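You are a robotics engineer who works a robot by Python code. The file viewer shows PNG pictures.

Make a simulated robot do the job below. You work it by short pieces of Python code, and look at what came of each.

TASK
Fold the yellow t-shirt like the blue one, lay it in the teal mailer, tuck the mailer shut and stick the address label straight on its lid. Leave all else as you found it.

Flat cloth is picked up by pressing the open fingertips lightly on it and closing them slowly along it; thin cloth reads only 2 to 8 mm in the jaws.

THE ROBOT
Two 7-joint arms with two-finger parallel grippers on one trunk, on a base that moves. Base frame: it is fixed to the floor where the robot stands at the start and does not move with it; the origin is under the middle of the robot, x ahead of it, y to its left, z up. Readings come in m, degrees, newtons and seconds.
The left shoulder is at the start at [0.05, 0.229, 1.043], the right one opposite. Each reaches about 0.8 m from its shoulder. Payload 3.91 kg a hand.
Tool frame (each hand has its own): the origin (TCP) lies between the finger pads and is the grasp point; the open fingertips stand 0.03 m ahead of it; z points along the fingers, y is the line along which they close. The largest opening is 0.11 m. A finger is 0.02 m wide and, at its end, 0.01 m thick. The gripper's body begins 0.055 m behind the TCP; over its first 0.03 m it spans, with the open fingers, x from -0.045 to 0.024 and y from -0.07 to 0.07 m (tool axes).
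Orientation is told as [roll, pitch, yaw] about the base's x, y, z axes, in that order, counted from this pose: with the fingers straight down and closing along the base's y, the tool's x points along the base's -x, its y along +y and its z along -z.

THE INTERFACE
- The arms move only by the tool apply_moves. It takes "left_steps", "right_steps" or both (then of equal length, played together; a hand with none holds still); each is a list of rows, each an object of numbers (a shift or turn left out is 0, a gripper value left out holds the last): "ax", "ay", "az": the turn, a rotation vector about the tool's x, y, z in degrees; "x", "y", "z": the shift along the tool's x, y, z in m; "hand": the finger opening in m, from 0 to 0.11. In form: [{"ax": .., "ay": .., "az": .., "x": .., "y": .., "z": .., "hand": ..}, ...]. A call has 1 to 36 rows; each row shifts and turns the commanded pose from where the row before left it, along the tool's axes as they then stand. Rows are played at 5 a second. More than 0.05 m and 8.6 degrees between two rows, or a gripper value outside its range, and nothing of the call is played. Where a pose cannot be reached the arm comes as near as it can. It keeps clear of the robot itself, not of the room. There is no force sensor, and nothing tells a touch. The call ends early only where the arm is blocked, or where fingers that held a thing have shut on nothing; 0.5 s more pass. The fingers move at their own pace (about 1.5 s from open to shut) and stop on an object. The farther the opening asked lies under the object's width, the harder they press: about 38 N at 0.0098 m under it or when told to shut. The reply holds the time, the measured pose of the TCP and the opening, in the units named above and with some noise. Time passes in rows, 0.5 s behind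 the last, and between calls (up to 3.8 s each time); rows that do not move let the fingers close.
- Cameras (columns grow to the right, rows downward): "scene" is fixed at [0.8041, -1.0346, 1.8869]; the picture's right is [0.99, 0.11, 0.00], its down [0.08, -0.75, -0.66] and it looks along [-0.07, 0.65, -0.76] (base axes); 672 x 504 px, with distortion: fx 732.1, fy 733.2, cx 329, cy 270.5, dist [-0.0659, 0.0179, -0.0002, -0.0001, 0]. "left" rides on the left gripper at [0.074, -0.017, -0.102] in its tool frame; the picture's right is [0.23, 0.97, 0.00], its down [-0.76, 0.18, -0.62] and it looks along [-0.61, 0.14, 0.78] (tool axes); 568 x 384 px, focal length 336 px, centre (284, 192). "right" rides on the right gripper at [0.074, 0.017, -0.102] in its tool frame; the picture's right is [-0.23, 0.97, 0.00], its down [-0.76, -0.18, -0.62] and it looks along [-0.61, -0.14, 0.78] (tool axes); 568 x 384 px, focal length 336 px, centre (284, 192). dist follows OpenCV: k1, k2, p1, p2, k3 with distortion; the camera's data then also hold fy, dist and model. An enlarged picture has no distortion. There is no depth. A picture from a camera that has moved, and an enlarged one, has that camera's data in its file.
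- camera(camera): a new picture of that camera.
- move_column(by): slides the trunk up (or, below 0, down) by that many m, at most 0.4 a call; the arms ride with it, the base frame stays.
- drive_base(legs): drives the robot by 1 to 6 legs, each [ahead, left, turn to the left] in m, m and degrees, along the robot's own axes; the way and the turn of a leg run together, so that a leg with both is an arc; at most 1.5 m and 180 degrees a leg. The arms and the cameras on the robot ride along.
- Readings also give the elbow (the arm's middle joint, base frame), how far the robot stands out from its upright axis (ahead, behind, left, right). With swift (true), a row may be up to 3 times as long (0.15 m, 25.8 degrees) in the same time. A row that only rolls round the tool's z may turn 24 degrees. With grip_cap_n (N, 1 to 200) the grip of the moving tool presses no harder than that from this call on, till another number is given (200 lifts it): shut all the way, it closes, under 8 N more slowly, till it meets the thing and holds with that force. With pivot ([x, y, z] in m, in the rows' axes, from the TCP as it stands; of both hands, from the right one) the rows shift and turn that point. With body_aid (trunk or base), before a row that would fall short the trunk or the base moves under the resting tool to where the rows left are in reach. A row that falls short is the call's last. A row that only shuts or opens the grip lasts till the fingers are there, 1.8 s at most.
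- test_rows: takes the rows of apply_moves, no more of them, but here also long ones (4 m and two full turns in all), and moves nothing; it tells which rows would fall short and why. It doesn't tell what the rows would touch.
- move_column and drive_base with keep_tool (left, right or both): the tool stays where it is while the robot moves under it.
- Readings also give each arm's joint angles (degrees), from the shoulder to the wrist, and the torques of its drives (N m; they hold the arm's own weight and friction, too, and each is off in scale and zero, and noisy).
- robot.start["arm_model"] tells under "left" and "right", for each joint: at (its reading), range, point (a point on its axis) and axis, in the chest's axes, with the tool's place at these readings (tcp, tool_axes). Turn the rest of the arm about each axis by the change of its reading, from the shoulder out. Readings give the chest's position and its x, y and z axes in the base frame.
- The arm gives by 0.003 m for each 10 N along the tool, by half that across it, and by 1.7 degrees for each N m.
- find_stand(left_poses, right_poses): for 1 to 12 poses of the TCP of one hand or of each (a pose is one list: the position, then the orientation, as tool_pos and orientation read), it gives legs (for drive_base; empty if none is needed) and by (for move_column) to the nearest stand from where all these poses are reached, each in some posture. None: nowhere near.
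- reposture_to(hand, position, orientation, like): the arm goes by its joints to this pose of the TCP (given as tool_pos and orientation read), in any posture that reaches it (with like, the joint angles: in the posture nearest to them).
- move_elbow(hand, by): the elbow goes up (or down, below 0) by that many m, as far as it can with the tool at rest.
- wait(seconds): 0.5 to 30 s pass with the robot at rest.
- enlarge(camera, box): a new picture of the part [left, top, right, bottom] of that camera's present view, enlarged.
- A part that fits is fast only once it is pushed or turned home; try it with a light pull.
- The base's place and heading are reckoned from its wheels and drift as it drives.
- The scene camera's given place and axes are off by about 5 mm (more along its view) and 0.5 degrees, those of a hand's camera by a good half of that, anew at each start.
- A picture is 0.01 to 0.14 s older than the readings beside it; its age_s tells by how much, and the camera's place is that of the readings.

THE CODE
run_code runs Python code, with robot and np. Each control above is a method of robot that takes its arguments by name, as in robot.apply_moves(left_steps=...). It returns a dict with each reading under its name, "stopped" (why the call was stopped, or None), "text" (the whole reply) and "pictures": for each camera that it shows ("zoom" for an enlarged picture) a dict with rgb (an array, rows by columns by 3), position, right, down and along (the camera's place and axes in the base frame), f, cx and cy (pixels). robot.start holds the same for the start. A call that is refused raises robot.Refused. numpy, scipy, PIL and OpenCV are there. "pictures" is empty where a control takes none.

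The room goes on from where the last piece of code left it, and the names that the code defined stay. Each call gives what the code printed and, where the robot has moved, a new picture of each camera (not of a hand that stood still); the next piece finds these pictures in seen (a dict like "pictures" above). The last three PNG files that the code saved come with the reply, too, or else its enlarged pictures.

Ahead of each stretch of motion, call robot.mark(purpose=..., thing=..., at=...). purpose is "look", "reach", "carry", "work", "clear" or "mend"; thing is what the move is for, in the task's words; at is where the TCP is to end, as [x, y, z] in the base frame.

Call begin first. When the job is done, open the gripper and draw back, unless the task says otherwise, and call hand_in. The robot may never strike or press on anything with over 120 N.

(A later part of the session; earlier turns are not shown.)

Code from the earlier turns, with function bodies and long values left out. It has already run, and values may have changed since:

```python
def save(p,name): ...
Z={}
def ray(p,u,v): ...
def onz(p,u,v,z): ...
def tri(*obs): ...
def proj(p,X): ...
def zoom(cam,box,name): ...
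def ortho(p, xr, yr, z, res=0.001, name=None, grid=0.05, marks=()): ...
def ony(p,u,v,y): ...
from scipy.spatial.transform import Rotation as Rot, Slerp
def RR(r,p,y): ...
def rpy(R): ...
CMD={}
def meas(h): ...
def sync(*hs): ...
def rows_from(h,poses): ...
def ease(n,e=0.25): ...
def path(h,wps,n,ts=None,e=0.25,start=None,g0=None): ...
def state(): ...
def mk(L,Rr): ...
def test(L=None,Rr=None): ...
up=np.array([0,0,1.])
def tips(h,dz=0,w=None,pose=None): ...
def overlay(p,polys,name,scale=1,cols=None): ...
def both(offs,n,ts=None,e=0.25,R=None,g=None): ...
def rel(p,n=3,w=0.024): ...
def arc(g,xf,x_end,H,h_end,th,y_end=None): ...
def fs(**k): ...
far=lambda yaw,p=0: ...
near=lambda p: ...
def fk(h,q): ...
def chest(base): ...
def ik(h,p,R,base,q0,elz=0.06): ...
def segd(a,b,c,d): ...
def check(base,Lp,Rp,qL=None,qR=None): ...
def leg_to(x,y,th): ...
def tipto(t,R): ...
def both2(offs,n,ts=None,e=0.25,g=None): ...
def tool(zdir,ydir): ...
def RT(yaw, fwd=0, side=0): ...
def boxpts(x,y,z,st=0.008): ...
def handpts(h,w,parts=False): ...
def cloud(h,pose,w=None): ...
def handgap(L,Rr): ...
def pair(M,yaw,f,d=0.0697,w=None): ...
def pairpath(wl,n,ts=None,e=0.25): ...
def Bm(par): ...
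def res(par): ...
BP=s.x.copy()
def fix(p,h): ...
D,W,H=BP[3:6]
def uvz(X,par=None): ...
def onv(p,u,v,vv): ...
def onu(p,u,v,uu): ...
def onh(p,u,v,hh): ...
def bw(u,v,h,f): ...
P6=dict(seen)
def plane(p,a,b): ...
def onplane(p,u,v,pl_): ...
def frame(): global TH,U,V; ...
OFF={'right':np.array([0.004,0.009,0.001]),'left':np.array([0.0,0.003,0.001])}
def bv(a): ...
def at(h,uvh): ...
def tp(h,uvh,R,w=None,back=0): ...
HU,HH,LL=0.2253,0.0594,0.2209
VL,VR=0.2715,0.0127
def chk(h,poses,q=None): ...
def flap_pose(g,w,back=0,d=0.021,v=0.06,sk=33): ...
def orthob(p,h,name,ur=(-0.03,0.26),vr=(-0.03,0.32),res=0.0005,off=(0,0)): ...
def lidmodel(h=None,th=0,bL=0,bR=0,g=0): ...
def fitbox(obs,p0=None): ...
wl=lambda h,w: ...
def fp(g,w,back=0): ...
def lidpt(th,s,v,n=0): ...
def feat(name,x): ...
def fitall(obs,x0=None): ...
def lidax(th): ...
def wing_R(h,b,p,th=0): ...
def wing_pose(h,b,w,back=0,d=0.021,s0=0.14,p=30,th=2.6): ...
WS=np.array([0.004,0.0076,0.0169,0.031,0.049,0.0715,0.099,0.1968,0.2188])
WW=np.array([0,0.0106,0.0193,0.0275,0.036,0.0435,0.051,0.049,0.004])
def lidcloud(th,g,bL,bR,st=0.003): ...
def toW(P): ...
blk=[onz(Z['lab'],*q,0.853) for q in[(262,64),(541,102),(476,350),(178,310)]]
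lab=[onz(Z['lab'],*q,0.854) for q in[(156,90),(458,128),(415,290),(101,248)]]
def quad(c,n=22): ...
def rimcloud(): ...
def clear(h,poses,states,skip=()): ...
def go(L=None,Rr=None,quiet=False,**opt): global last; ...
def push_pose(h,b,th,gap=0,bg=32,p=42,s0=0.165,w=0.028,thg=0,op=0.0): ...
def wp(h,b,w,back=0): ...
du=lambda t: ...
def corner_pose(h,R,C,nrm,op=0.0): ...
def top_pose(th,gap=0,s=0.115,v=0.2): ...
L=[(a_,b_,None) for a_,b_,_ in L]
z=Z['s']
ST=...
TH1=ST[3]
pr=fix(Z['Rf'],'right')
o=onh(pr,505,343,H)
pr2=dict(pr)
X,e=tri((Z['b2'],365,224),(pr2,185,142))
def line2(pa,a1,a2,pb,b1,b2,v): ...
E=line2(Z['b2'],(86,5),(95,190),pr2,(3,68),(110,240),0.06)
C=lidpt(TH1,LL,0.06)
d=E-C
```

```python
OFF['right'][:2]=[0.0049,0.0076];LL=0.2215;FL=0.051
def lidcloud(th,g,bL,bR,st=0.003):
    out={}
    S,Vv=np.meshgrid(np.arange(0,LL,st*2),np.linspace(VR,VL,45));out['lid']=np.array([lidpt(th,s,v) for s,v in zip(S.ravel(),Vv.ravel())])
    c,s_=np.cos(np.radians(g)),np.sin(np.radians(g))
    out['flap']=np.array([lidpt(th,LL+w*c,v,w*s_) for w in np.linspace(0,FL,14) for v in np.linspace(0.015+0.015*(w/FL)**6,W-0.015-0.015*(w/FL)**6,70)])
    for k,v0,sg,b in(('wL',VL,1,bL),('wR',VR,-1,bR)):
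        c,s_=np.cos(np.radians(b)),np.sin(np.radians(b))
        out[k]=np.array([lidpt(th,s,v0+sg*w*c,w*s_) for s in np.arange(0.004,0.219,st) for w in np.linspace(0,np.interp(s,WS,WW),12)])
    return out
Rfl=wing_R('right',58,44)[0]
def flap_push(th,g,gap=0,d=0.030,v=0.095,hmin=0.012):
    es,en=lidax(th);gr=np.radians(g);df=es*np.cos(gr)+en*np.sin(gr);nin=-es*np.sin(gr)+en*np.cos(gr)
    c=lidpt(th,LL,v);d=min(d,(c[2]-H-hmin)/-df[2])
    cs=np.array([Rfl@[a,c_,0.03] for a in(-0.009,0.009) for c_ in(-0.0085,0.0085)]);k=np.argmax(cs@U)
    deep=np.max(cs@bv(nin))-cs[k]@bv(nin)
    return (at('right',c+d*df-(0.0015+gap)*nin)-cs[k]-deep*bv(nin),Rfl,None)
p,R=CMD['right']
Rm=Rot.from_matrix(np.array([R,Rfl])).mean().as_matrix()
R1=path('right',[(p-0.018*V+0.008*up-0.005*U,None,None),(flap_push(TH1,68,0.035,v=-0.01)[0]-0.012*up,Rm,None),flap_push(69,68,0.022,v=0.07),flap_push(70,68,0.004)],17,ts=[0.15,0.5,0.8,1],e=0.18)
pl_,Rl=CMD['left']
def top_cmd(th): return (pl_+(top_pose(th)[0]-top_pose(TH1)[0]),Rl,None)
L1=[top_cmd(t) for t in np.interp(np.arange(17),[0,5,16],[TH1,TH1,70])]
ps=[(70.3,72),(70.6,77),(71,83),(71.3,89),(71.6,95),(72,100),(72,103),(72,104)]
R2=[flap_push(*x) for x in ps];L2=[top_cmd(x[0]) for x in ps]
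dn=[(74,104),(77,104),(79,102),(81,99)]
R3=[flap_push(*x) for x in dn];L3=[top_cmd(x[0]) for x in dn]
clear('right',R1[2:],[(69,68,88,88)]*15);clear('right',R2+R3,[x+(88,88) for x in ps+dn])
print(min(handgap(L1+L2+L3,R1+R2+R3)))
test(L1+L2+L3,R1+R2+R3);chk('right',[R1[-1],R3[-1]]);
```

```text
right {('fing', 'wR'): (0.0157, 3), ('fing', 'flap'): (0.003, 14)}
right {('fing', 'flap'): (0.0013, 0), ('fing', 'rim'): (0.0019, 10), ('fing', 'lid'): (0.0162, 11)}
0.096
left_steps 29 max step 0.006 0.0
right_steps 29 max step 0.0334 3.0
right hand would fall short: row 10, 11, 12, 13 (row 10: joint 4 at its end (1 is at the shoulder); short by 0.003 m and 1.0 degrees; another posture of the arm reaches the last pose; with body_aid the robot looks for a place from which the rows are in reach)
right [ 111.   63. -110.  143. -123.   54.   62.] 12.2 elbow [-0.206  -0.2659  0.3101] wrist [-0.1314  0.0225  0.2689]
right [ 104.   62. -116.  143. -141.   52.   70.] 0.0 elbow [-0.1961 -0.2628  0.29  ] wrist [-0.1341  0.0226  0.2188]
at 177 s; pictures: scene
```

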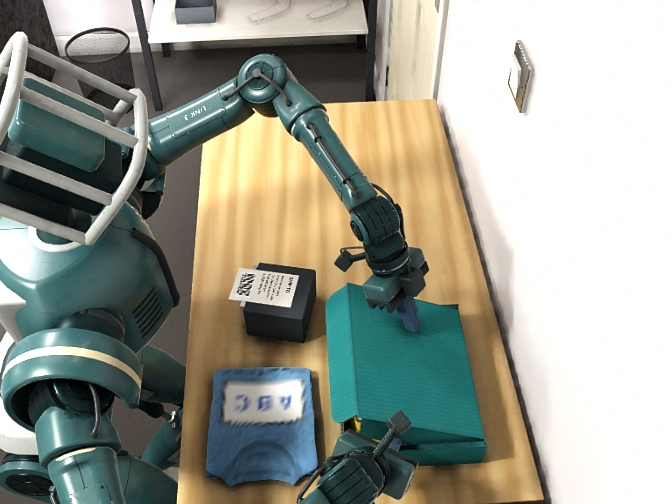

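```python
def build(bg,pp_,v):
    global Rfl
    Rfl=wing_R('right',bg,pp_)[0]
    p,R=CMD['right'];Rm=Rot.from_matrix(np.array([R,Rfl])).mean().as_matrix()
    R1=path('right',[(p-0.018*V+0.008*up-0.005*U,None,None),(flap_push(TH1,68,0.02,v=-0.015)[0]-0.012*up,Rm,None),flap_push(69,68,0.014,v=v-0.02),flap_push(70,68,0.004,v=v)],15,ts=[0.17,0.55,0.8,1],e=0.18)
    return R1,[flap_push(*x,v=v) for x in ps],[flap_push(*x,v=v) for x in dn]
for bg,pp_,v in[(45,44,0.06),(48,55,0.07),(55,60,0.08),(40,45,0.05)]:
    R1,R2,R3=build(bg,pp_,v);print(bg,pp_,v)
    clear('right',R1[2:],[(69,68,88,88)]*15);clear('right',R2+R3,[x+(88,88) for x in ps+dn])
    print(robot.test_rows(**mk(None,R1+R2+R3))['text'][:150])
```

```text
45 44 0.06
right {('fing', 'wR'): (0.0199, 2), ('fing', 'flap'): (0.0029, 12)}
right {('fing', 'flap'): (0.0011, 1), ('fing', 'lid'): (0.0131, 11), ('fing', 'rim'): (0.0016, 10)}
every row is in reach
48 55 0.07
right {('fing', 'wR'): (0.0179, 3), ('fing', 'flap'): (0.0029, 12)}
right {('fing', 'flap'): (0.0012, 0), ('fing', 'lid'): (0.0107, 11), ('fing', 'rim'): (0.0039, 10)}
every row is in reach
55 60 0.08
right {('fing', 'wR'): (0.0153, 3), ('fing', 'flap'): (0.0031, 12)}
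right {('fing', 'flap'): (0.0017, 11), ('fing', 'lid'): (0.0108, 11), ('fing', 'rim'): (0.0056, 10)}
every row is in reach
40 45 0.05
right {('fing', 'wR'): (0.0199, 0), ('fing', 'flap'): (0.0028, 12)}
right {('fing', 'flap'): (0.0008, 1), ('fing', 'lid'): (0.0115, 11), ('fing', 'rim'): (0.0018, 11), ('fing', 'wR'): (0.0196, 9)}
every row is in reach
at 177 s; pictures: scene
```

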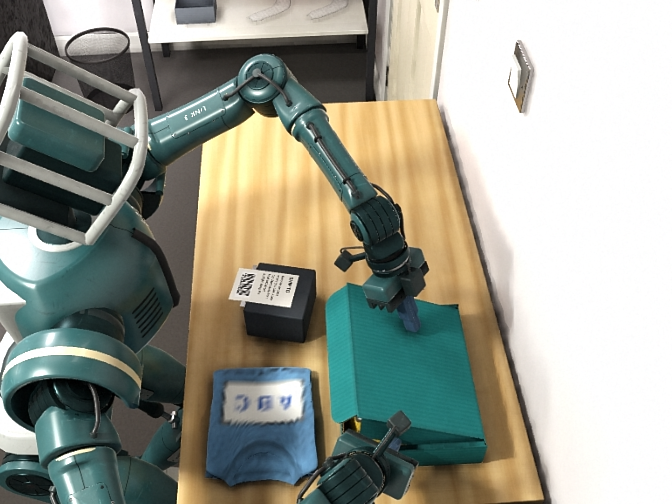

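```python
def build(bg,pp_,v):
    global Rfl
    Rfl=wing_R('right',bg,pp_)[0]
    p,R=CMD['right'];Rm=Rot.from_matrix(np.array([R,Rfl])).mean().as_matrix()
    R1=path('right',[(p-0.018*V+0.008*up-0.005*U,None,None),(flap_push(TH1,68,0.022,v=-0.012)[0]-0.010*up,Rm,None),flap_push(69,68,0.016,v=v-0.04),flap_push(70,68,0.004,v=v)],17,ts=[0.15,0.48,0.8,1],e=0.18)
    return R1,[flap_push(*x,v=v) for x in ps],[flap_push(*x,v=v) for x in dn]
VP=0.135
R1,R2,R3=build(56,54,VP)
clear('right',R1[2:],[(69,68,88,88)]*15);clear('right',R2+R3,[x+(88,88) for x in ps+dn])
gp=min(handgap(L1+L2+L3,R1+R2+R3));print(gp)
t=robot.test_rows(**mk(L1+L2+L3,R1+R2+R3))['text'];print(t)
if gp>0.02 and t.startswith('every'):
    robot.mark(purpose='work',thing="mailer's tuck flap",at=list(R2[-1][0]))
    go(L1+L2,R1+R2)
    z=zoom('scene',[300,250,540,490],'s');zoom('scene',[320,405,390,475],'b2');zoom('scene',[318,272,388,342],'a')
```

```text
right {('fing', 'wR'): (0.0141, 3), ('fing', 'flap'): (0.0032, 14)}
right {('fing', 'flap'): (0.0016, 0), ('fing', 'lid'): (0.0126, 11), ('fing', 'rim'): (0.0043, 10)}
0.042
every row is in reach
left [ 0.8515 -0.2798  0.9083] [0.2, -24.3, -31.0] w 0.0 err mm [ 0.1 -0.8  1.5] deg 0.4
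   q [116.2, 10.3, -118.8, 84.8, 107.7, -49.1, 27.4] tq [13.21, 0.79, 4.27, 0.66, 0.38, -0.03, 0.04] elb [0.595, -0.023, 1.1691]
right [ 0.7338 -0.371   0.8997] [0.3, 35.6, -136.6] w 0.0 err mm [-1.9 -0.9  0.2] deg 0.5
   q [65.4, 45.7, -60.7, 135.0, -121.8, 86.2, 47.5] tq [9.84, 0.25, 6.28, 0.06, -1.22, -0.72, -0.14] elb [0.6559, -0.73, 0.9549]
t 181.8 base [0.3198, -0.3464, 10.7] chest [0.3185, -0.3462, 1.0411] stopped None
at 182 s; pictures: scene, right, left, z_s.png, z_b2.png, z_a.png
```

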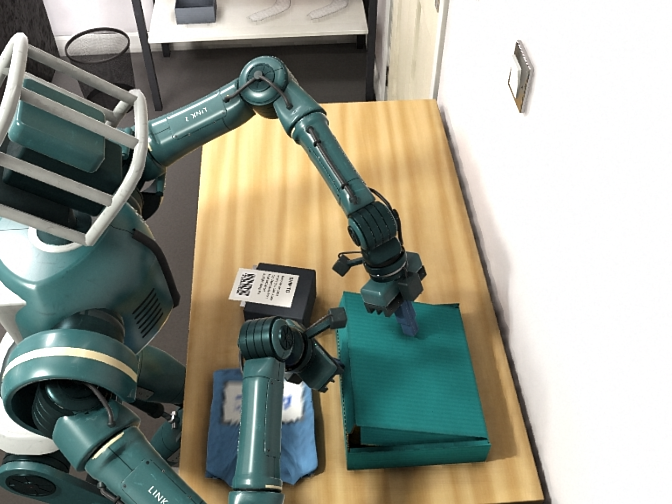

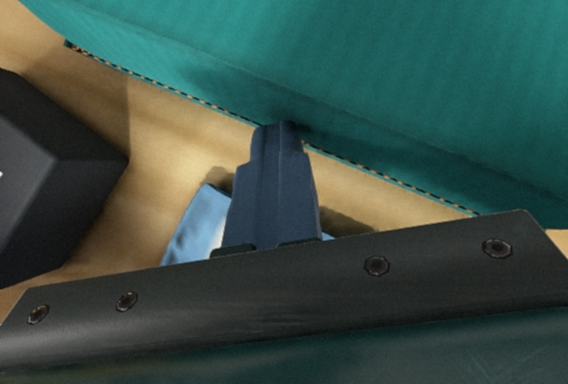

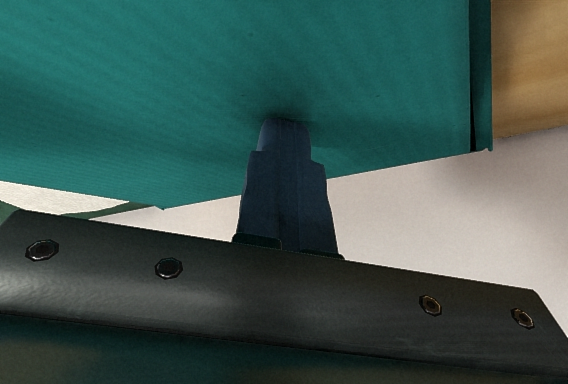

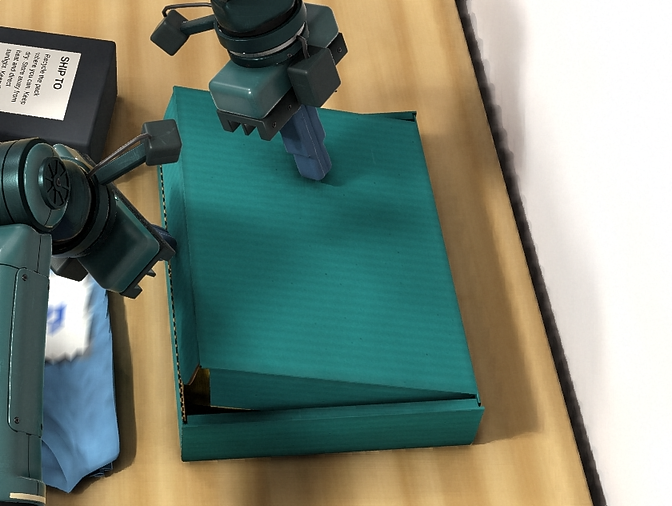

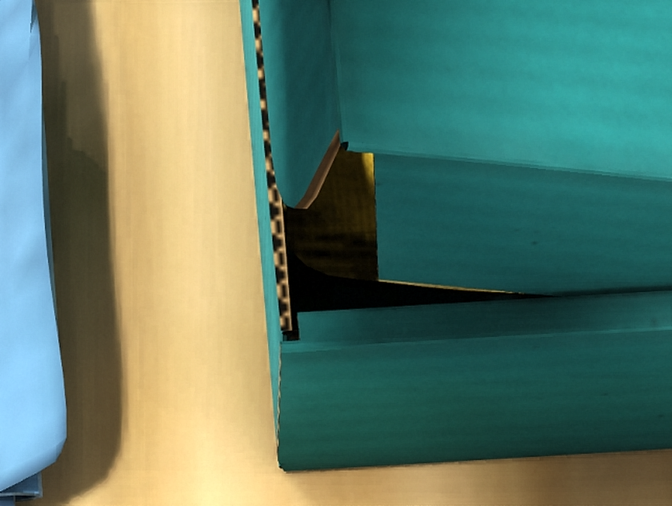

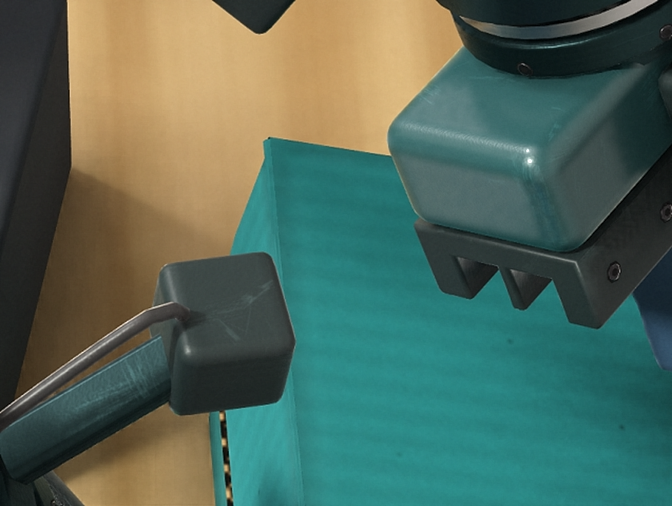

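```python
z=Z['s']
ST=fitall([(z,(416,112),'BLt'),(z,(484,407),'BRt'),(z,(474,443),'BRb'),(Z['b2'],(280,468),'FRb'),(Z['b2'],(281,344),'FRt'),(Z['a'],(268,141),'cL'),(Z['b2'],(345,146),'cR')],np.r_[BP[:3],72,100,90,90])
BPs=BP.copy();BP[:3]=ST[:3];frame()
print('box shift at v=0.135',uvz(Bm(BP)(0,VP,0),BPs)[:2]-[0,VP])
zr=zoom('right',[50,20,330,210],'Rf');zs=zoom('scene',[335,370,375,450],'b3')
def edge(th,g,h=None):
    o=OFF[h] if h else 0;c,s_=np.cos(np.radians(g)),np.sin(np.radians(g))
    return np.array([Bm(BP)(*(lidpt(th,LL+FL*c+0.0015*s_,v,FL*s_-0.0015*c)+o)) for v in(0.035,0.25)])
overlay(zs,[edge(ST[3],g) for g in(95,100,105)],'ov_s.png',2,['red','yellow','white'])
overlay(fix(zr,'right'),[edge(ST[3],g,'right') for g in(95,100,105)]+[np.array([at('right',(0.003,v,H)) for v in(0.1,0.275)])],'ov_right.png',2,['red','yellow','white','blue'])
p,R=meas('right');print('tip',uvz(p+0.03*R[:,2])-OFF['right'])
```

```text
box [ 0.7735 -0.5031] 10.08 lid,flap,wingL,wingR [ 73.2 100.   90.   90. ] res [ 0.4 -1.   0.6  0.1 -2.   0.3 -0.4 -0.   0.7  0.4 -0.   0.9  0.7 -0.6] moved [-0.004  0.009]
box shift at v=0.135 [ 0.0045 -0.0016]
tip [-0.0062  0.1389  0.0928]
at 182 s; pictures: z_b3.png, ov_s.png, ov_right.png
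```

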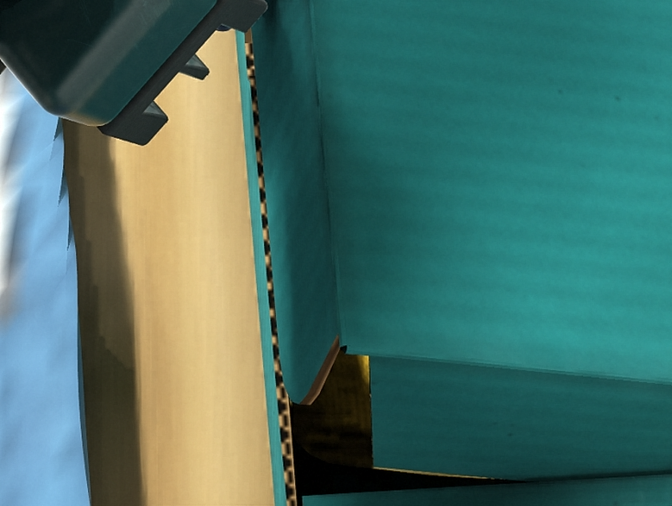

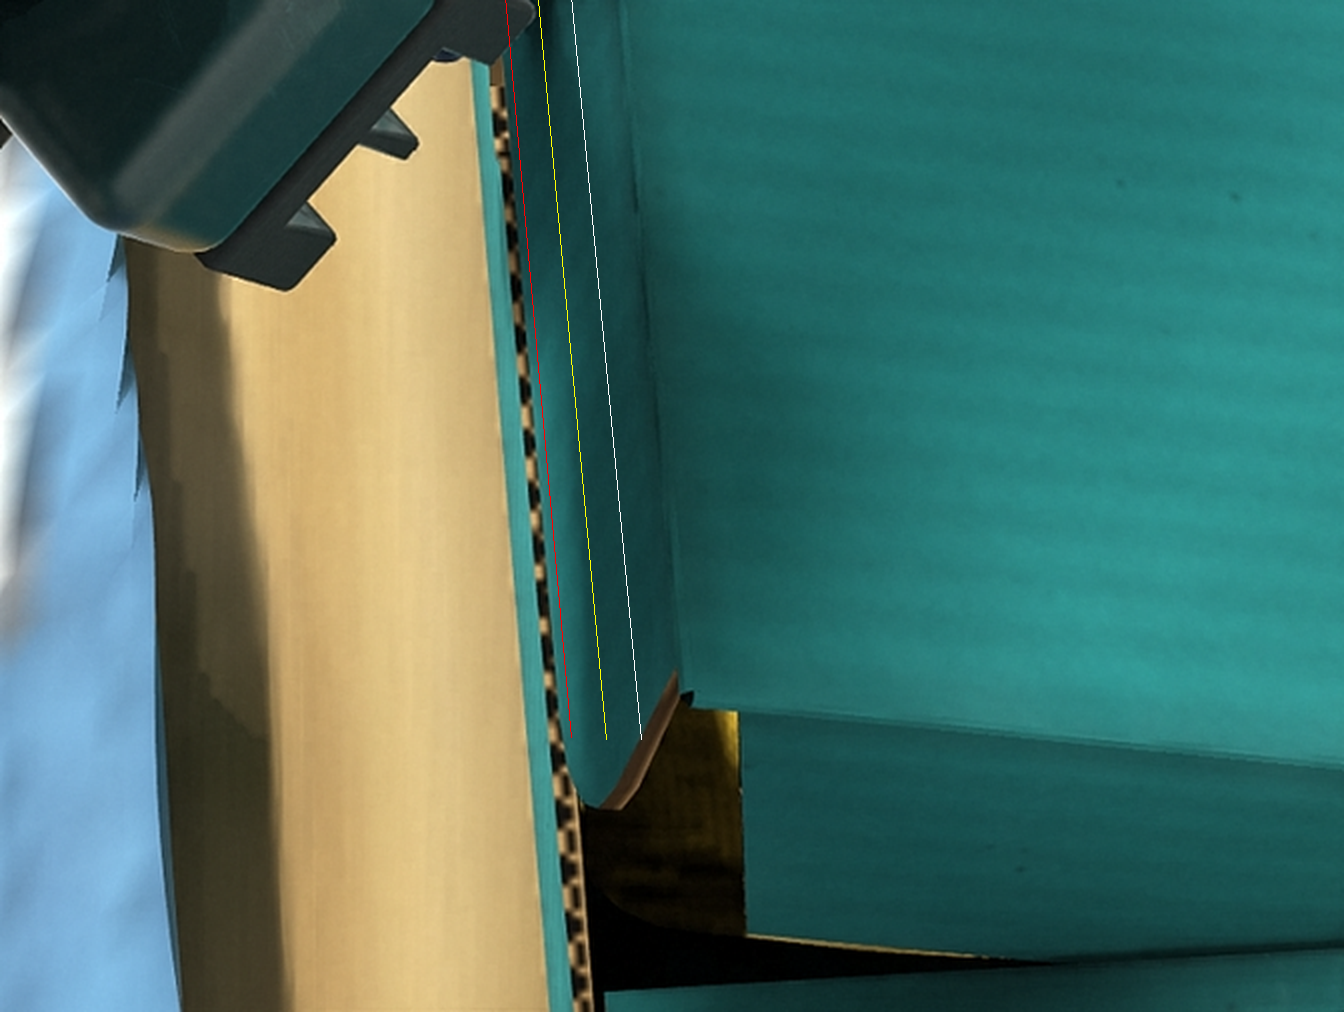

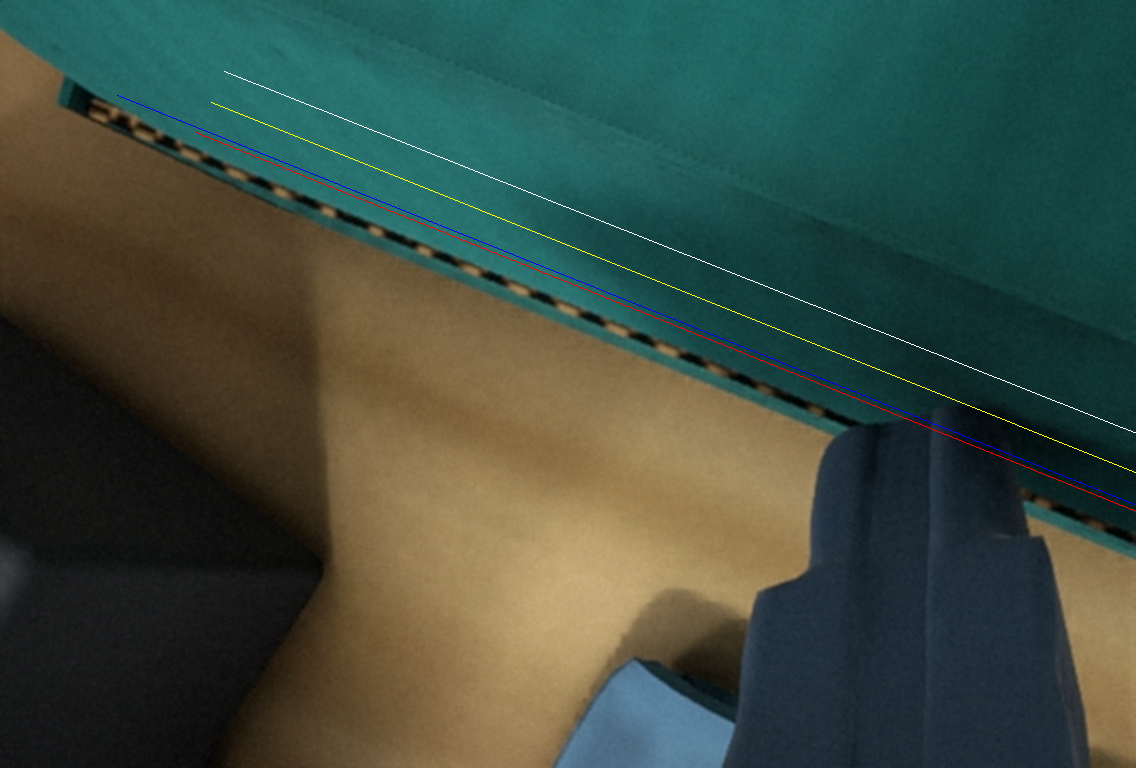

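```python
print(OFF, BP, state())
```

```text
left [ 0.8515 -0.2798  0.9083] [0.2, -24.3, -31.0] w 0.0 err mm [ 0.1 -0.8  1.5] deg 0.4
   q [116.2, 10.3, -118.8, 84.8, 107.7, -49.1, 27.4] tq [13.21, 0.79, 4.27, 0.66, 0.38, -0.03, 0.04] elb [0.595, -0.023, 1.1691]
right [ 0.7338 -0.371   0.8997] [0.3, 35.6, -136.6] w 0.0 err mm [-1.9 -0.9  0.2] deg 0.5
   q [65.4, 45.7, -60.7, 135.0, -121.8, 86.2, 47.5] tq [9.84, 0.25, 6.28, 0.06, -1.22, -0.72, -0.14] elb [0.6559, -0.73, 0.9549]
t 181.8 base [0.3198, -0.3464, 10.7] chest [0.3185, -0.3462, 1.0411] stopped None
{'right': array([0.0049, 0.0076, 0.001 ]), 'left': array([0.    , 0.0015, 0.001 ])} [ 0.7735 -0.5031  0.1759  0.2273  0.2842  0.0594  0.0081 -0.0038  0.2209
  0.0127  0.049  -0.0035  0.0234  0.0449 -0.0367  0.0251] None
at 182 s; pictures: none, as the robot has not moved
```

```python
S=robot.camera(camera='scene')['pictures']['scene'];Lp=robot.camera(camera='left')['pictures']['left'];Rp=robot.camera(camera='right')['pictures']['right']
save(S,'s.png');save(Rp,'r.png')
c=proj(S,np.array([Bm(BP)(0.05,0.14,0.06)]))[0];print(c)
zoom('scene',[int(c[0]-110),int(c[1]-85),int(c[0]+110),int(c[1]+80)],'a')
print(Rfl,CMD['right'],CMD['left'],pl_,HH)
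```

```text
[370.7189 375.222 ]
[[ 0.5897  0.6846  0.4284]
 [ 0.5539 -0.7289  0.4024]
 [ 0.5878  0.     -0.809 ]] (array([ 0.7357, -0.3701,  0.8995]), array([[ 0.5897,  0.6846,  0.4284],
       [ 0.5539, -0.7289,  0.4024],
       [ 0.5878,  0.    , -0.809 ]])) (array([ 0.8514, -0.279 ,  0.9068]), array([[-0.7833,  0.5145,  0.3488],
       [ 0.47  ,  0.8575, -0.2093],
       [-0.4067,  0.    , -0.9135]])) [ 0.8548 -0.2785  0.9157] 0.0594
at 182 s; pictures: s.png, r.png, z_a.png
```

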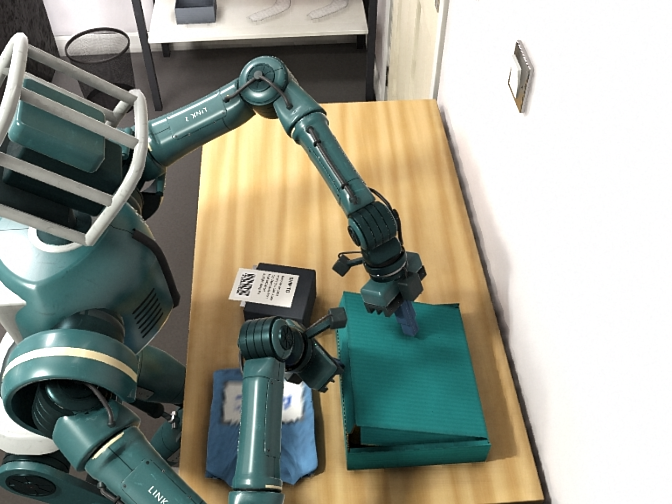

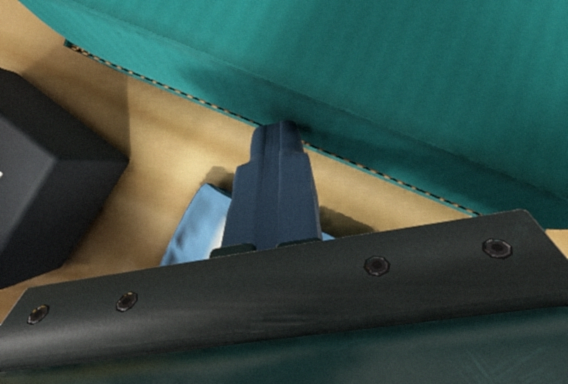

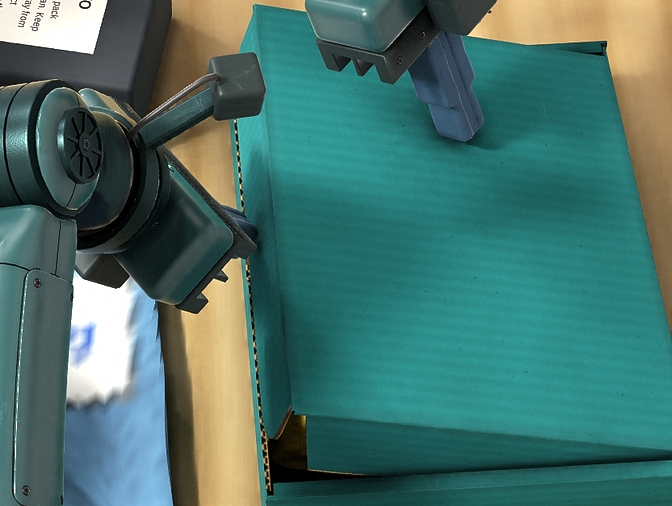

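```python
pr,Rr_=CMD['right'];pl,Rl_=CMD['left']
Rw=path('right',[(pr+bv([0.0055,0,-0.002]),None,None)],4)
Lw=path('left',[(pl+bv([-0.002,0,-0.0015]),None,None)],4)
robot.mark(purpose='work',thing='teal mailer tuck flap',at=list(map(float,Rw[-1][0])))
go(Lw,Rw)
c=proj(S,np.array([Bm(BP)(0.02,0.02,0.06)]))[0]
zoom('scene',[int(c[0]-45),int(c[1]-45),int(c[0]+55),int(c[1]+40)],'a')
overlay(Z['a'],lidmodel(None,74,90,90,100)[-1:]+[edge(74,100)],'o.png')
```

```text
left [ 0.8513 -0.2792  0.9076] [0.4, -24.4, -31.0] w 0.0 err mm [1.9 0.2 2.3] deg 0.6
   q [116.3, 10.4, -119.0, 85.1, 107.4, -48.9, 27.8] tq [12.93, -0.47, 4.61, 1.85, 0.82, 0.0, 0.11] elb [0.595, -0.023, 1.1691]
right [ 0.7395 -0.3699  0.8977] [0.3, 35.5, -136.7] w 0.0 err mm [-1.7 -0.8  0.2] deg 0.6
   q [65.2, 45.4, -60.9, 133.9, -122.1, 85.7, 46.7] tq [9.82, -0.15, 6.6, 0.08, -1.34, -0.95, -0.19] elb [0.6571, -0.7289, 0.9541]
t 183.0 base [0.3198, -0.3464, 10.7] chest [0.3185, -0.3462, 1.0411] stopped None
at 183 s; pictures: scene, right, z_a.png, o.png
```

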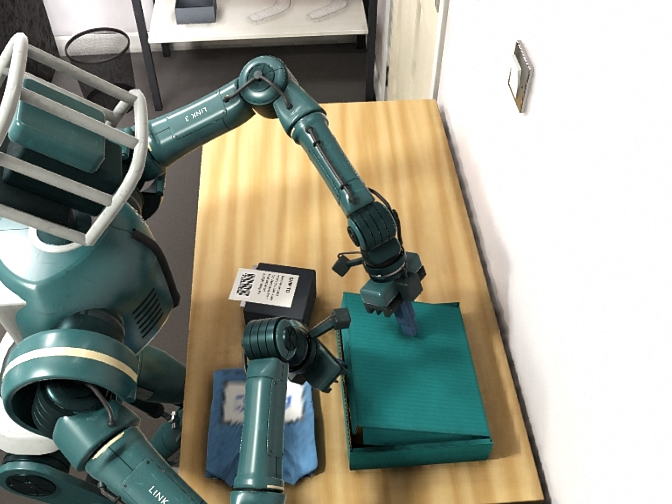

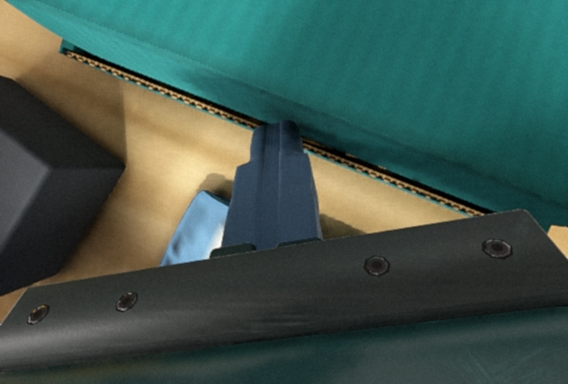

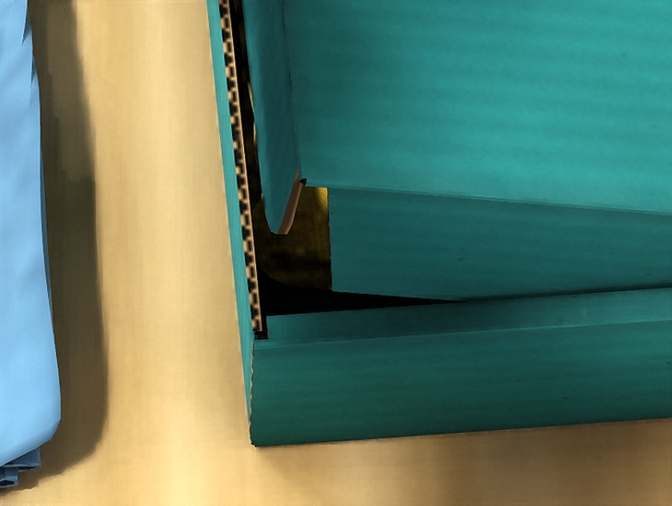

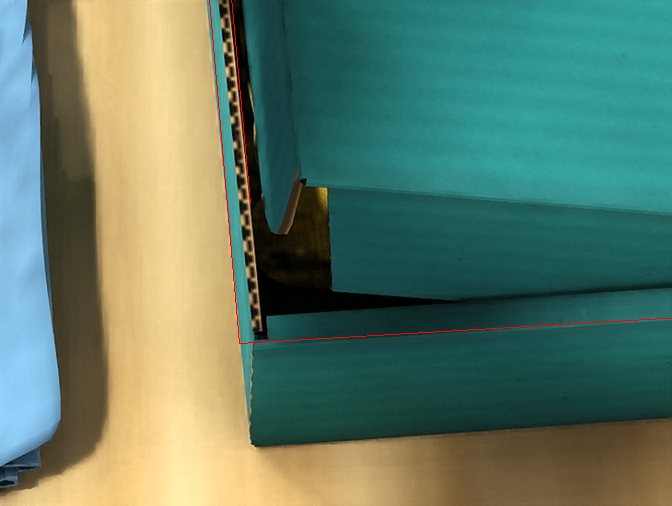

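```python
Za=Z['a']
c=proj(S,np.array([Bm(BP)(D,0.0,0.03)]))[0]
zoom('scene',[int(c[0]-50),int(c[1]-45),min(672,int(c[0]+50)),int(c[1]+30)],'b')
c=proj(S,np.array([Bm(BP)(0,W,0.08)]))[0]
zoom('scene',[int(c[0]-45),int(c[1]-35),min(672,int(c[0]+55)),int(c[1]+40)],'c')
zoom('right',[20,0,220,150],'d')
```

```text
at 183 s; pictures: z_b.png, z_c.png, z_d.png
```

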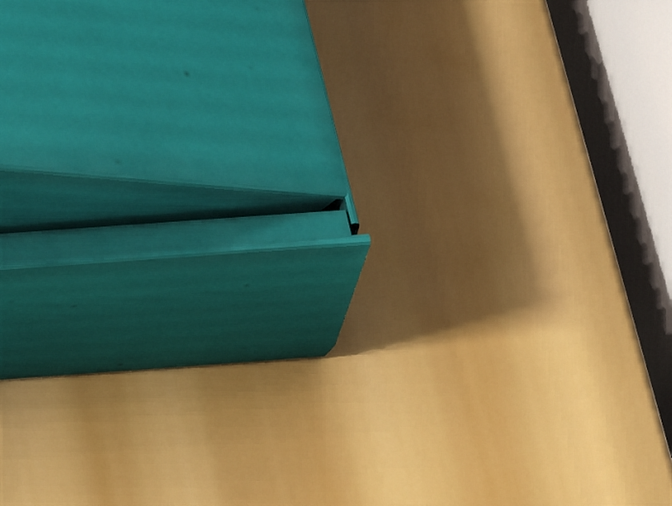

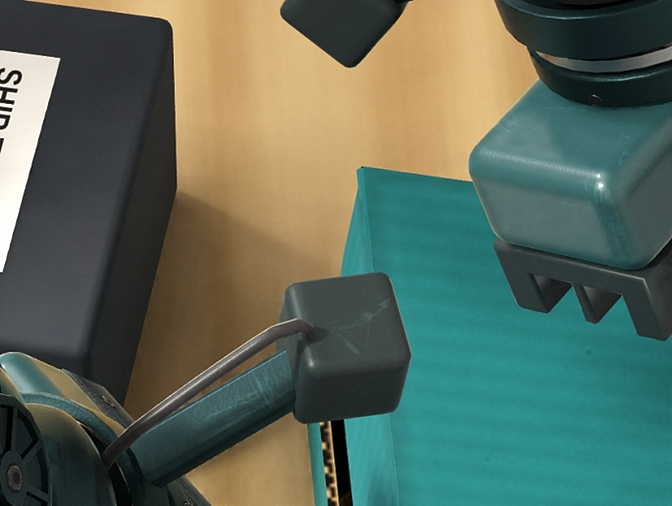

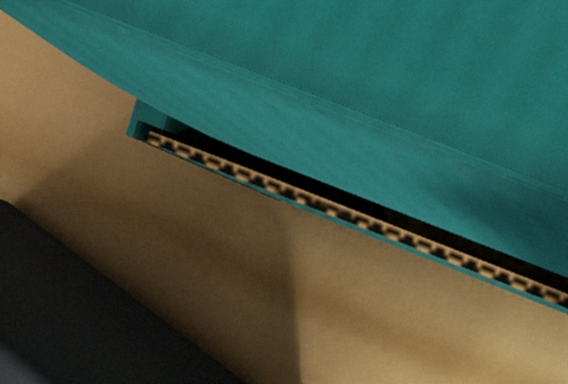

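```python
ST=fitall([(Za,(252,446),'FRb'),(Za,(253,341),'FRt'),(Z['b'],(329,355),'BRb'),(Z['b'],(370,238),'BRt'),(Z['c'],(361,167),'cL'),(Za,(302,179),'cR')],[BP[0],BP[1],BP[2],74,100,90,90])
BP[:3]=ST[:3];frame()
Rp=fix(seen['right'],'right');Zd=fix(Z['d'],'right')
print('cam',uvz(Rp['position'])-OFF['right'])
th=ST[3]
for g in(97,100,103,106):print(g,uvz(edge(th,g)[0]),uvz(edge(77,g)[0]))
overlay(Za,lidmodel(None,th,90,90,100)[-1:]+[edge(th,97),edge(th,100),edge(th,103),edge(th,106)],'o.png',1,['red','yellow','cyan','magenta','white'])
overlay(Zd,lidmodel('right',th,90,90,100)[-1:]+[edge(th,g,'right') for g in(97,100,103,106)],'o2.png',1,['red','yellow','cyan','magenta','white'])
```

```text
box [ 0.7772 -0.5026] 10.68 lid,flap,wingL,wingR [ 73.4 100.   90.   90. ] res [-1.1 -0.7  0.1  0.6 -0.2 -0.5 -0.2  0.2  0.3  1.   1.  -0.3] moved [-0.0018  0.0101]
cam [-0.0068  0.1146  0.2393]
97 [0.003  0.035  0.0727] [0.0027 0.035  0.0587]
100 [0.0057 0.035  0.0722] [0.0053 0.035  0.0584]
103 [0.0083 0.035  0.0719] [0.008  0.035  0.0582]
106 [0.011  0.035  0.0717] [0.0106 0.035  0.0582]
at 183 s; pictures: o.png, o2.png
```

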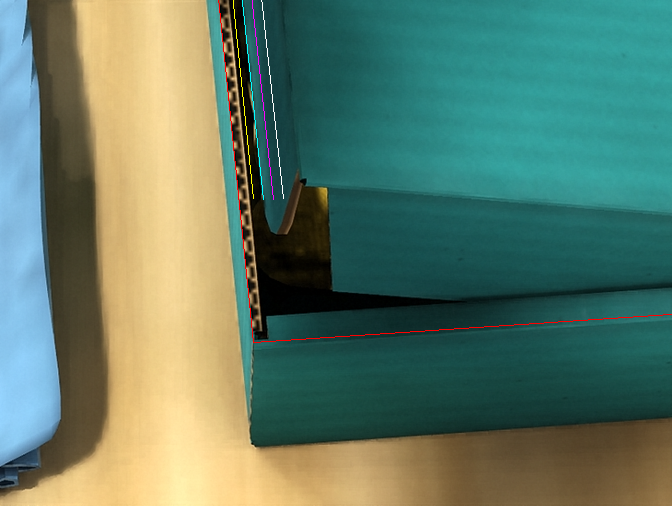

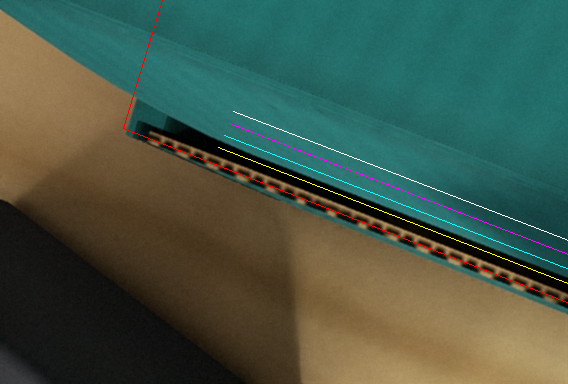

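```python
pr,_=CMD['right'];pl,_=CMD['left'];t0=73.4
def fp(th,g,d=0.028):
    gr=np.radians(g);return lidpt(th,LL+d*np.cos(gr),0,d*np.sin(gr))
ths=t0+(79.8-t0)*ease(7,0.25)
Rw=[(pr+bv(fp(t,100.8)-fp(t0,100)),Rr_,None) for t in ths]
Lw=[(pl+bv(lidpt(t,0.115,0)-lidpt(t0,0.115,0)),Rl_,None) for t in ths]
print(np.round(ths,1),uvz(Rw[-1][0])-uvz(pr),uvz(Lw[-1][0])-uvz(pl))
print(min((uvz(p)-OFF['right'])[2] for p in np.concatenate(tips('right',pose=Rw[-1][:2],w=0))))
print(test(Lw,Rw))
robot.mark(purpose='work',thing='teal mailer lid',at=list(map(float,Lw[-1][0])))
go(Lw,Rw)
c=proj(S,np.array([Bm(BP)(0.02,0.02,0.06)]))[0]
zoom('scene',[int(c[0]-45),int(c[1]-45),int(c[0]+55),int(c[1]+40)],'a')
```

```text
[73.9 75.  76.1 77.1 78.2 79.3 79.8] [-0.0022  0.     -0.0242] [-0.003  -0.     -0.0125]
0.0606173269584781
left_steps 7 max step 0.0022 0.0
right_steps 7 max step 0.0041 0.0
every row is in reach
None
left [ 0.8474 -0.2804  0.8952] [0.4, -24.4, -31.1] w 0.0 err mm [ 0.9 -0.5  2.4] deg 0.5
   q [116.2, 10.0, -120.6, 86.5, 106.6, -46.8, 29.2] tq [12.27, 0.75, 4.5, 1.41, 0.62, -0.04, 0.06] elb [0.5959, -0.0249, 1.1681]
right [ 0.7374 -0.3702  0.8735] [0.3, 35.6, -136.7] w 0.0 err mm [-1.6 -0.6  0.2] deg 0.5
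   q [61.9, 46.1, -63.0, 134.3, -126.6, 83.3, 46.7] tq [9.35, 0.62, 6.35, 1.08, -1.14, -0.9, -0.14] elb [0.649, -0.7329, 0.942]
t 184.7 base [0.3198, -0.3464, 10.7] chest [0.3185, -0.3463, 1.0412] stopped None
at 185 s; pictures: scene, right, left, z_a.png
```

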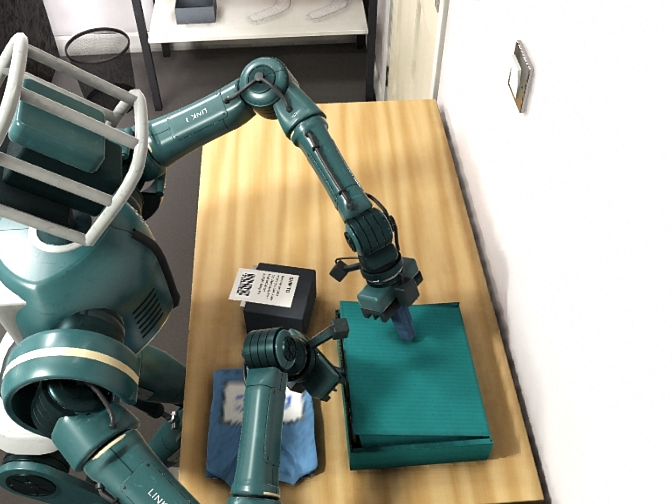

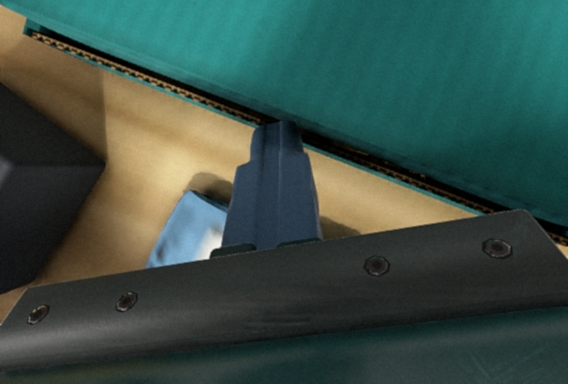

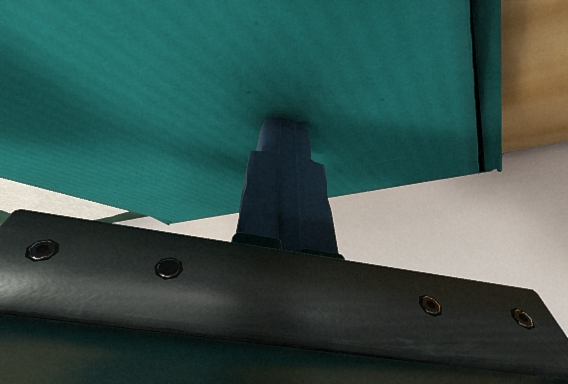

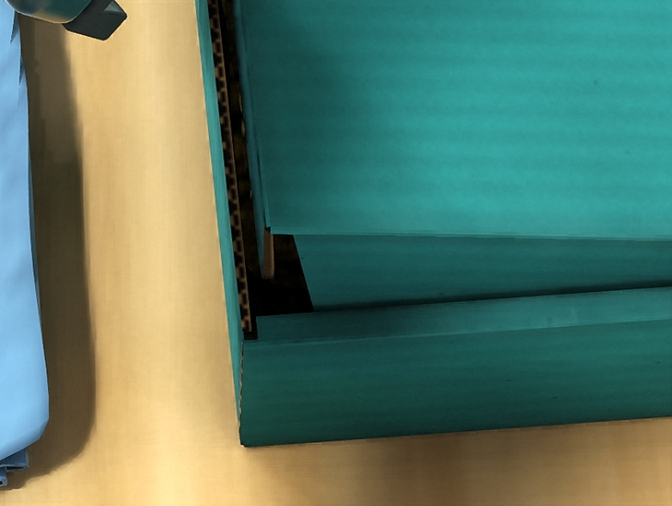

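```python
print(blk,lab)
for h in('left','right'):
    print(h,[(j['range']) for j in robot.start['arm_model'][h]['joints']] if 'joints' in robot.start['arm_model'][h] else robot.start['arm_model'][h])
zoom('scene',[218,250,330,334],'lab')
```

```text
[array([ 0.5722, -0.1376,  0.853 ]), array([ 0.6781, -0.1445,  0.853 ]), array([ 0.6698, -0.2612,  0.853 ]), array([ 0.5628, -0.2555,  0.853 ])] [array([ 0.5355, -0.1556,  0.854 ]), array([ 0.6495, -0.1614,  0.854 ]), array([ 0.6448, -0.238 ,  0.854 ]), array([ 0.5304, -0.2317,  0.854 ])]
left {'at': [115.22, 33.85, -103.55, 70.02, 109.38, -97.73, 34.74], 'range': [[-66.0, 170.0], [-23.0, 147.0], [-147.0, 147.0], [2.0, 144.0], [-164.0, 164.0], [-115.0, 115.0], [-172.0, 172.0]], 'point': [[0.05, 0.1646, 0.0], [0.05, 0.229, 0.0], [0.1199, 0.2808, 0.0329], [0.2947, 0.3855, 0.1101], [0.3826, 0.347, 0.1299], [0.5481, 0.231, 0.1582], [0.5482, 0.2308, 0.1032]], 'axis': [[0.0, -1.0, 0.0], [-0.4262, 0.0, 0.9047], [-0.7513, -0.5571, -0.3539], [0.2962, 0.1946, -0.9351], [-0.811, 0.5684, -0.1386], [-0.5743, -0.8187, 0.0027], [-0.0018, 0.0045, 1.0]], 'slides': [False, False, False, False, False, False, False], 'tcp': [0.5484, 0.2301, -0.0318], 'tool_axes': [[-1.0, 0.0054, -0.0018], [0.0055, 1.0, -0.0045], [0.0018, -0.0045, -1.0]]}
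right {'at': [118.23, 51.5, -93.48, 117.16, -66.01, 98.0, -113.4], 'range': [[-66.0, 170.0], [-23.0, 147.0], [-147.0, 147.0], [2.0, 144.0], [-164.0, 164.0], [-115.0, 115.0], [-172.0, 172.0]], 'point': [[0.05, -0.1646, 0.0], [0.05, -0.229, 0.0], [0.101, -0.3018, 0.0274], [0.2344, -0.4592, 0.0976], [0.2879, -0.38, 0.1198], [0.3669, -0.1944, 0.1498], [0.3673, -0.1941, 0.0948]], 'axis': [[0.0, -1.0, 0.0], [0.4731, 0.0, -0.881], [0.5485, -0.7826, 0.2945], [-0.4304, 0.0377, 0.9019], [0.3874, 0.9101, 0.1468], [-0.9198, 0.3923, -0.0046], [0.0073, 0.0053, -1.0]], 'slides': [False, False, False, False, False, False, False], 'tcp': [0.3683, -0.1934, -0.0402], 'tool_axes': [[-1.0, -0.0052, -0.0073], [-0.0053, 1.0, 0.0052], [0.0073, 0.0053, -1.0]]}
at 185 s; pictures: z_lab.png
```

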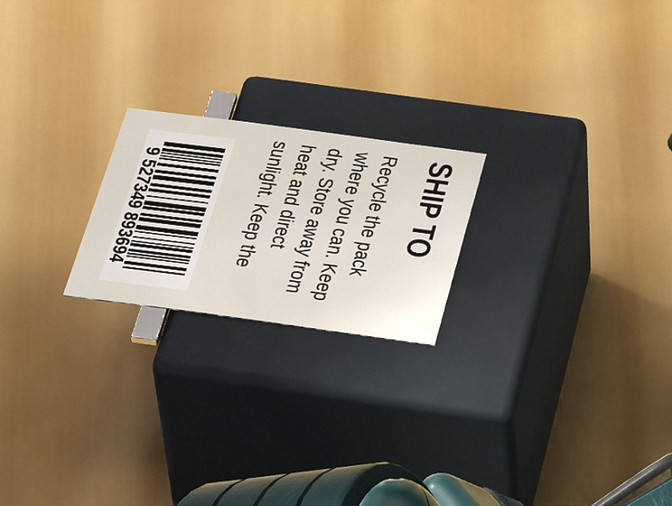

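```python
Zl=Z['lab']
for z in(0.854,):
    lb=[onz(Zl,p,z) for p in[(128,108),(487,153),(435,346),(63,295)]];bar=[onz(Zl,p,z-0.001) for p in[(211,90),(236,93),(158,342),(131,339)]]
    print(np.round(lb,4),np.round(bar,4))
la=(lb[1]+lb[2]-lb[0]-lb[3])/2;LLEN=np.linalg.norm(la);la/=LLEN;lc=np.cross(up,la);l0=(lb[0]+lb[3])/2
print(LLEN,np.degrees(np.arctan2(la[1],la[0])),np.linalg.norm(lb[0]-lb[3]),[(b-l0)@la for b in bar])
def Rpin(a,al,sg):
    r=np.radians(al);return tool(a*np.cos(r)-up*np.sin(r),sg*(a*np.sin(r)+up*np.cos(r)))
def P6(p,R): return [*map(float,p),*map(float,rpy(R))]
for hold,press in(('left','right'),('right','left')):
  for sg in(1,-1):
    Rk=Rpin(la,22,sg);pk=tipto(l0+0.019*la,Rk)
    Rp_=Rpin(U,30,sg);pp=tipto(at(hold,(0.072,0.142,0.075)),Rp_)
    side=1 if press=='right' else -1
    Rq=tool(0.45*U+side*0.35*V-0.8*up,V)
    pq=tipto(at(press,(0.16,0.142,0.06)),Rq)
    kw={hold+'_poses':[P6(pk,Rk),P6(pp,Rp_)],press+'_poses':[P6(pq,Rq)]}
    print(hold,sg,'cam side',np.round(Rk[:,0],2),robot.find_stand(**kw)['text'][:400])
    print('   pick only',robot.find_stand(**{hold+'_poses':[P6(pk,Rk)]})['text'][:300])
```

```text
Traceback (most recent call last):
  File "code103", line 3, in <module>
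    lb=[onz(Zl,p,z) for p in[(128,108),(487,153),(435,346),(63,295)]];bar=[onz(Zl,p,z-0.001) for p in[(211,90),(236,93),(158,342),(131,339)]]
        ~~~^^^^^^^^
TypeError: onz() missing 1 required positional argument: 'z'
at 185 s; pictures: none, as the robot has not moved
```

```python
z=0.854
lb=[onz(Zl,*p,z) for p in[(128,108),(487,153),(435,346),(63,295)]];bar=[onz(Zl,*p,z-0.001) for p in[(211,90),(236,93),(158,342),(131,339)]]
print(np.round(lb,4),np.round(bar,4))
la=(lb[1]+lb[2]-lb[0]-lb[3])/2;LLEN=np.linalg.norm(la);la/=LLEN;lc=np.cross(up,la);l0=(lb[0]+lb[3])/2
print(LLEN,np.degrees(np.arctan2(la[1],la[0])),np.linalg.norm(lb[0]-lb[3]),[(b-l0)@la for b in bar])
def Rpin(a,al,sg):
    r=np.radians(al);return tool(a*np.cos(r)-up*np.sin(r),sg*(a*np.sin(r)+up*np.cos(r)))
def P6(p,R): return [*map(float,p),*map(float,rpy(R))]
for hold,press in(('left','right'),('right','left')):
  for sg in(1,-1):
    Rk=Rpin(la,22,sg);pk=tipto(l0+0.019*la,Rk)
    Rp_=Rpin(U,30,sg);pp=tipto(at(hold,(0.072,0.142,0.075)),Rp_)
    side=1 if press=='right' else -1
    Rq=tool(0.45*U+side*0.35*V-0.8*up,V)
    pq=tipto(at(press,(0.16,0.142,0.06)),Rq)
    kw={hold+'_poses':[P6(pk,Rk),P6(pp,Rp_)],press+'_poses':[P6(pq,Rq)]}
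    print(hold,sg,'cam side',np.round(Rk[:,0],2),robot.find_stand(**kw)['text'][:400])
    print('   pick only',robot.find_stand(**{hold+'_poses':[P6(pk,Rk)]})['text'][:300])
```

```text
[[ 0.5354 -0.1557  0.854 ]
 [ 0.6496 -0.1615  0.854 ]
 [ 0.6447 -0.2384  0.854 ]
 [ 0.5303 -0.2317  0.854 ]] [[ 0.5596 -0.1445  0.853 ]
 [ 0.5676 -0.1449  0.853 ]
 [ 0.5619 -0.2455  0.853 ]
 [ 0.5537 -0.2452  0.853 ]]
0.1144536290668331 -3.123115370532468 0.07617294532184565 [np.float64(0.024037444319588618), np.float64(0.03207443465437389), np.float64(0.03186163237338064), np.float64(0.023614000752084877)]
left 1 cam side [0.05 1.   0.  ] legs: [[-0.15, -0.15, 0.0], [0.0, 0.0, 30.0]]
by: -0.1
   pick only legs: [[-0.15, 0.075, 0.0]]
by: 0.0
left -1 cam side [-0.05 -1.    0.  ] legs: [[-0.15, -0.15, 0.0], [0.0, 0.0, 30.0]]
by: -0.1
   pick only legs: [[-0.15, 0.075, 0.0]]
by: 0.0
right 1 cam side [0.05 1.   0.  ] legs: None
by: None
   pick only legs: [[-0.15, 0.0, 0.0]]
by: 0.0
right -1 cam side [-0.05 -1.    0.  ] legs: [[-0.15, 0.075, 0.0], [0.0, 0.0, -30.0]]
by: 0.1
   pick only legs: [[-0.15, 0.0, 0.0]]
by: 0.0
at 185 s; pictures: scene
```

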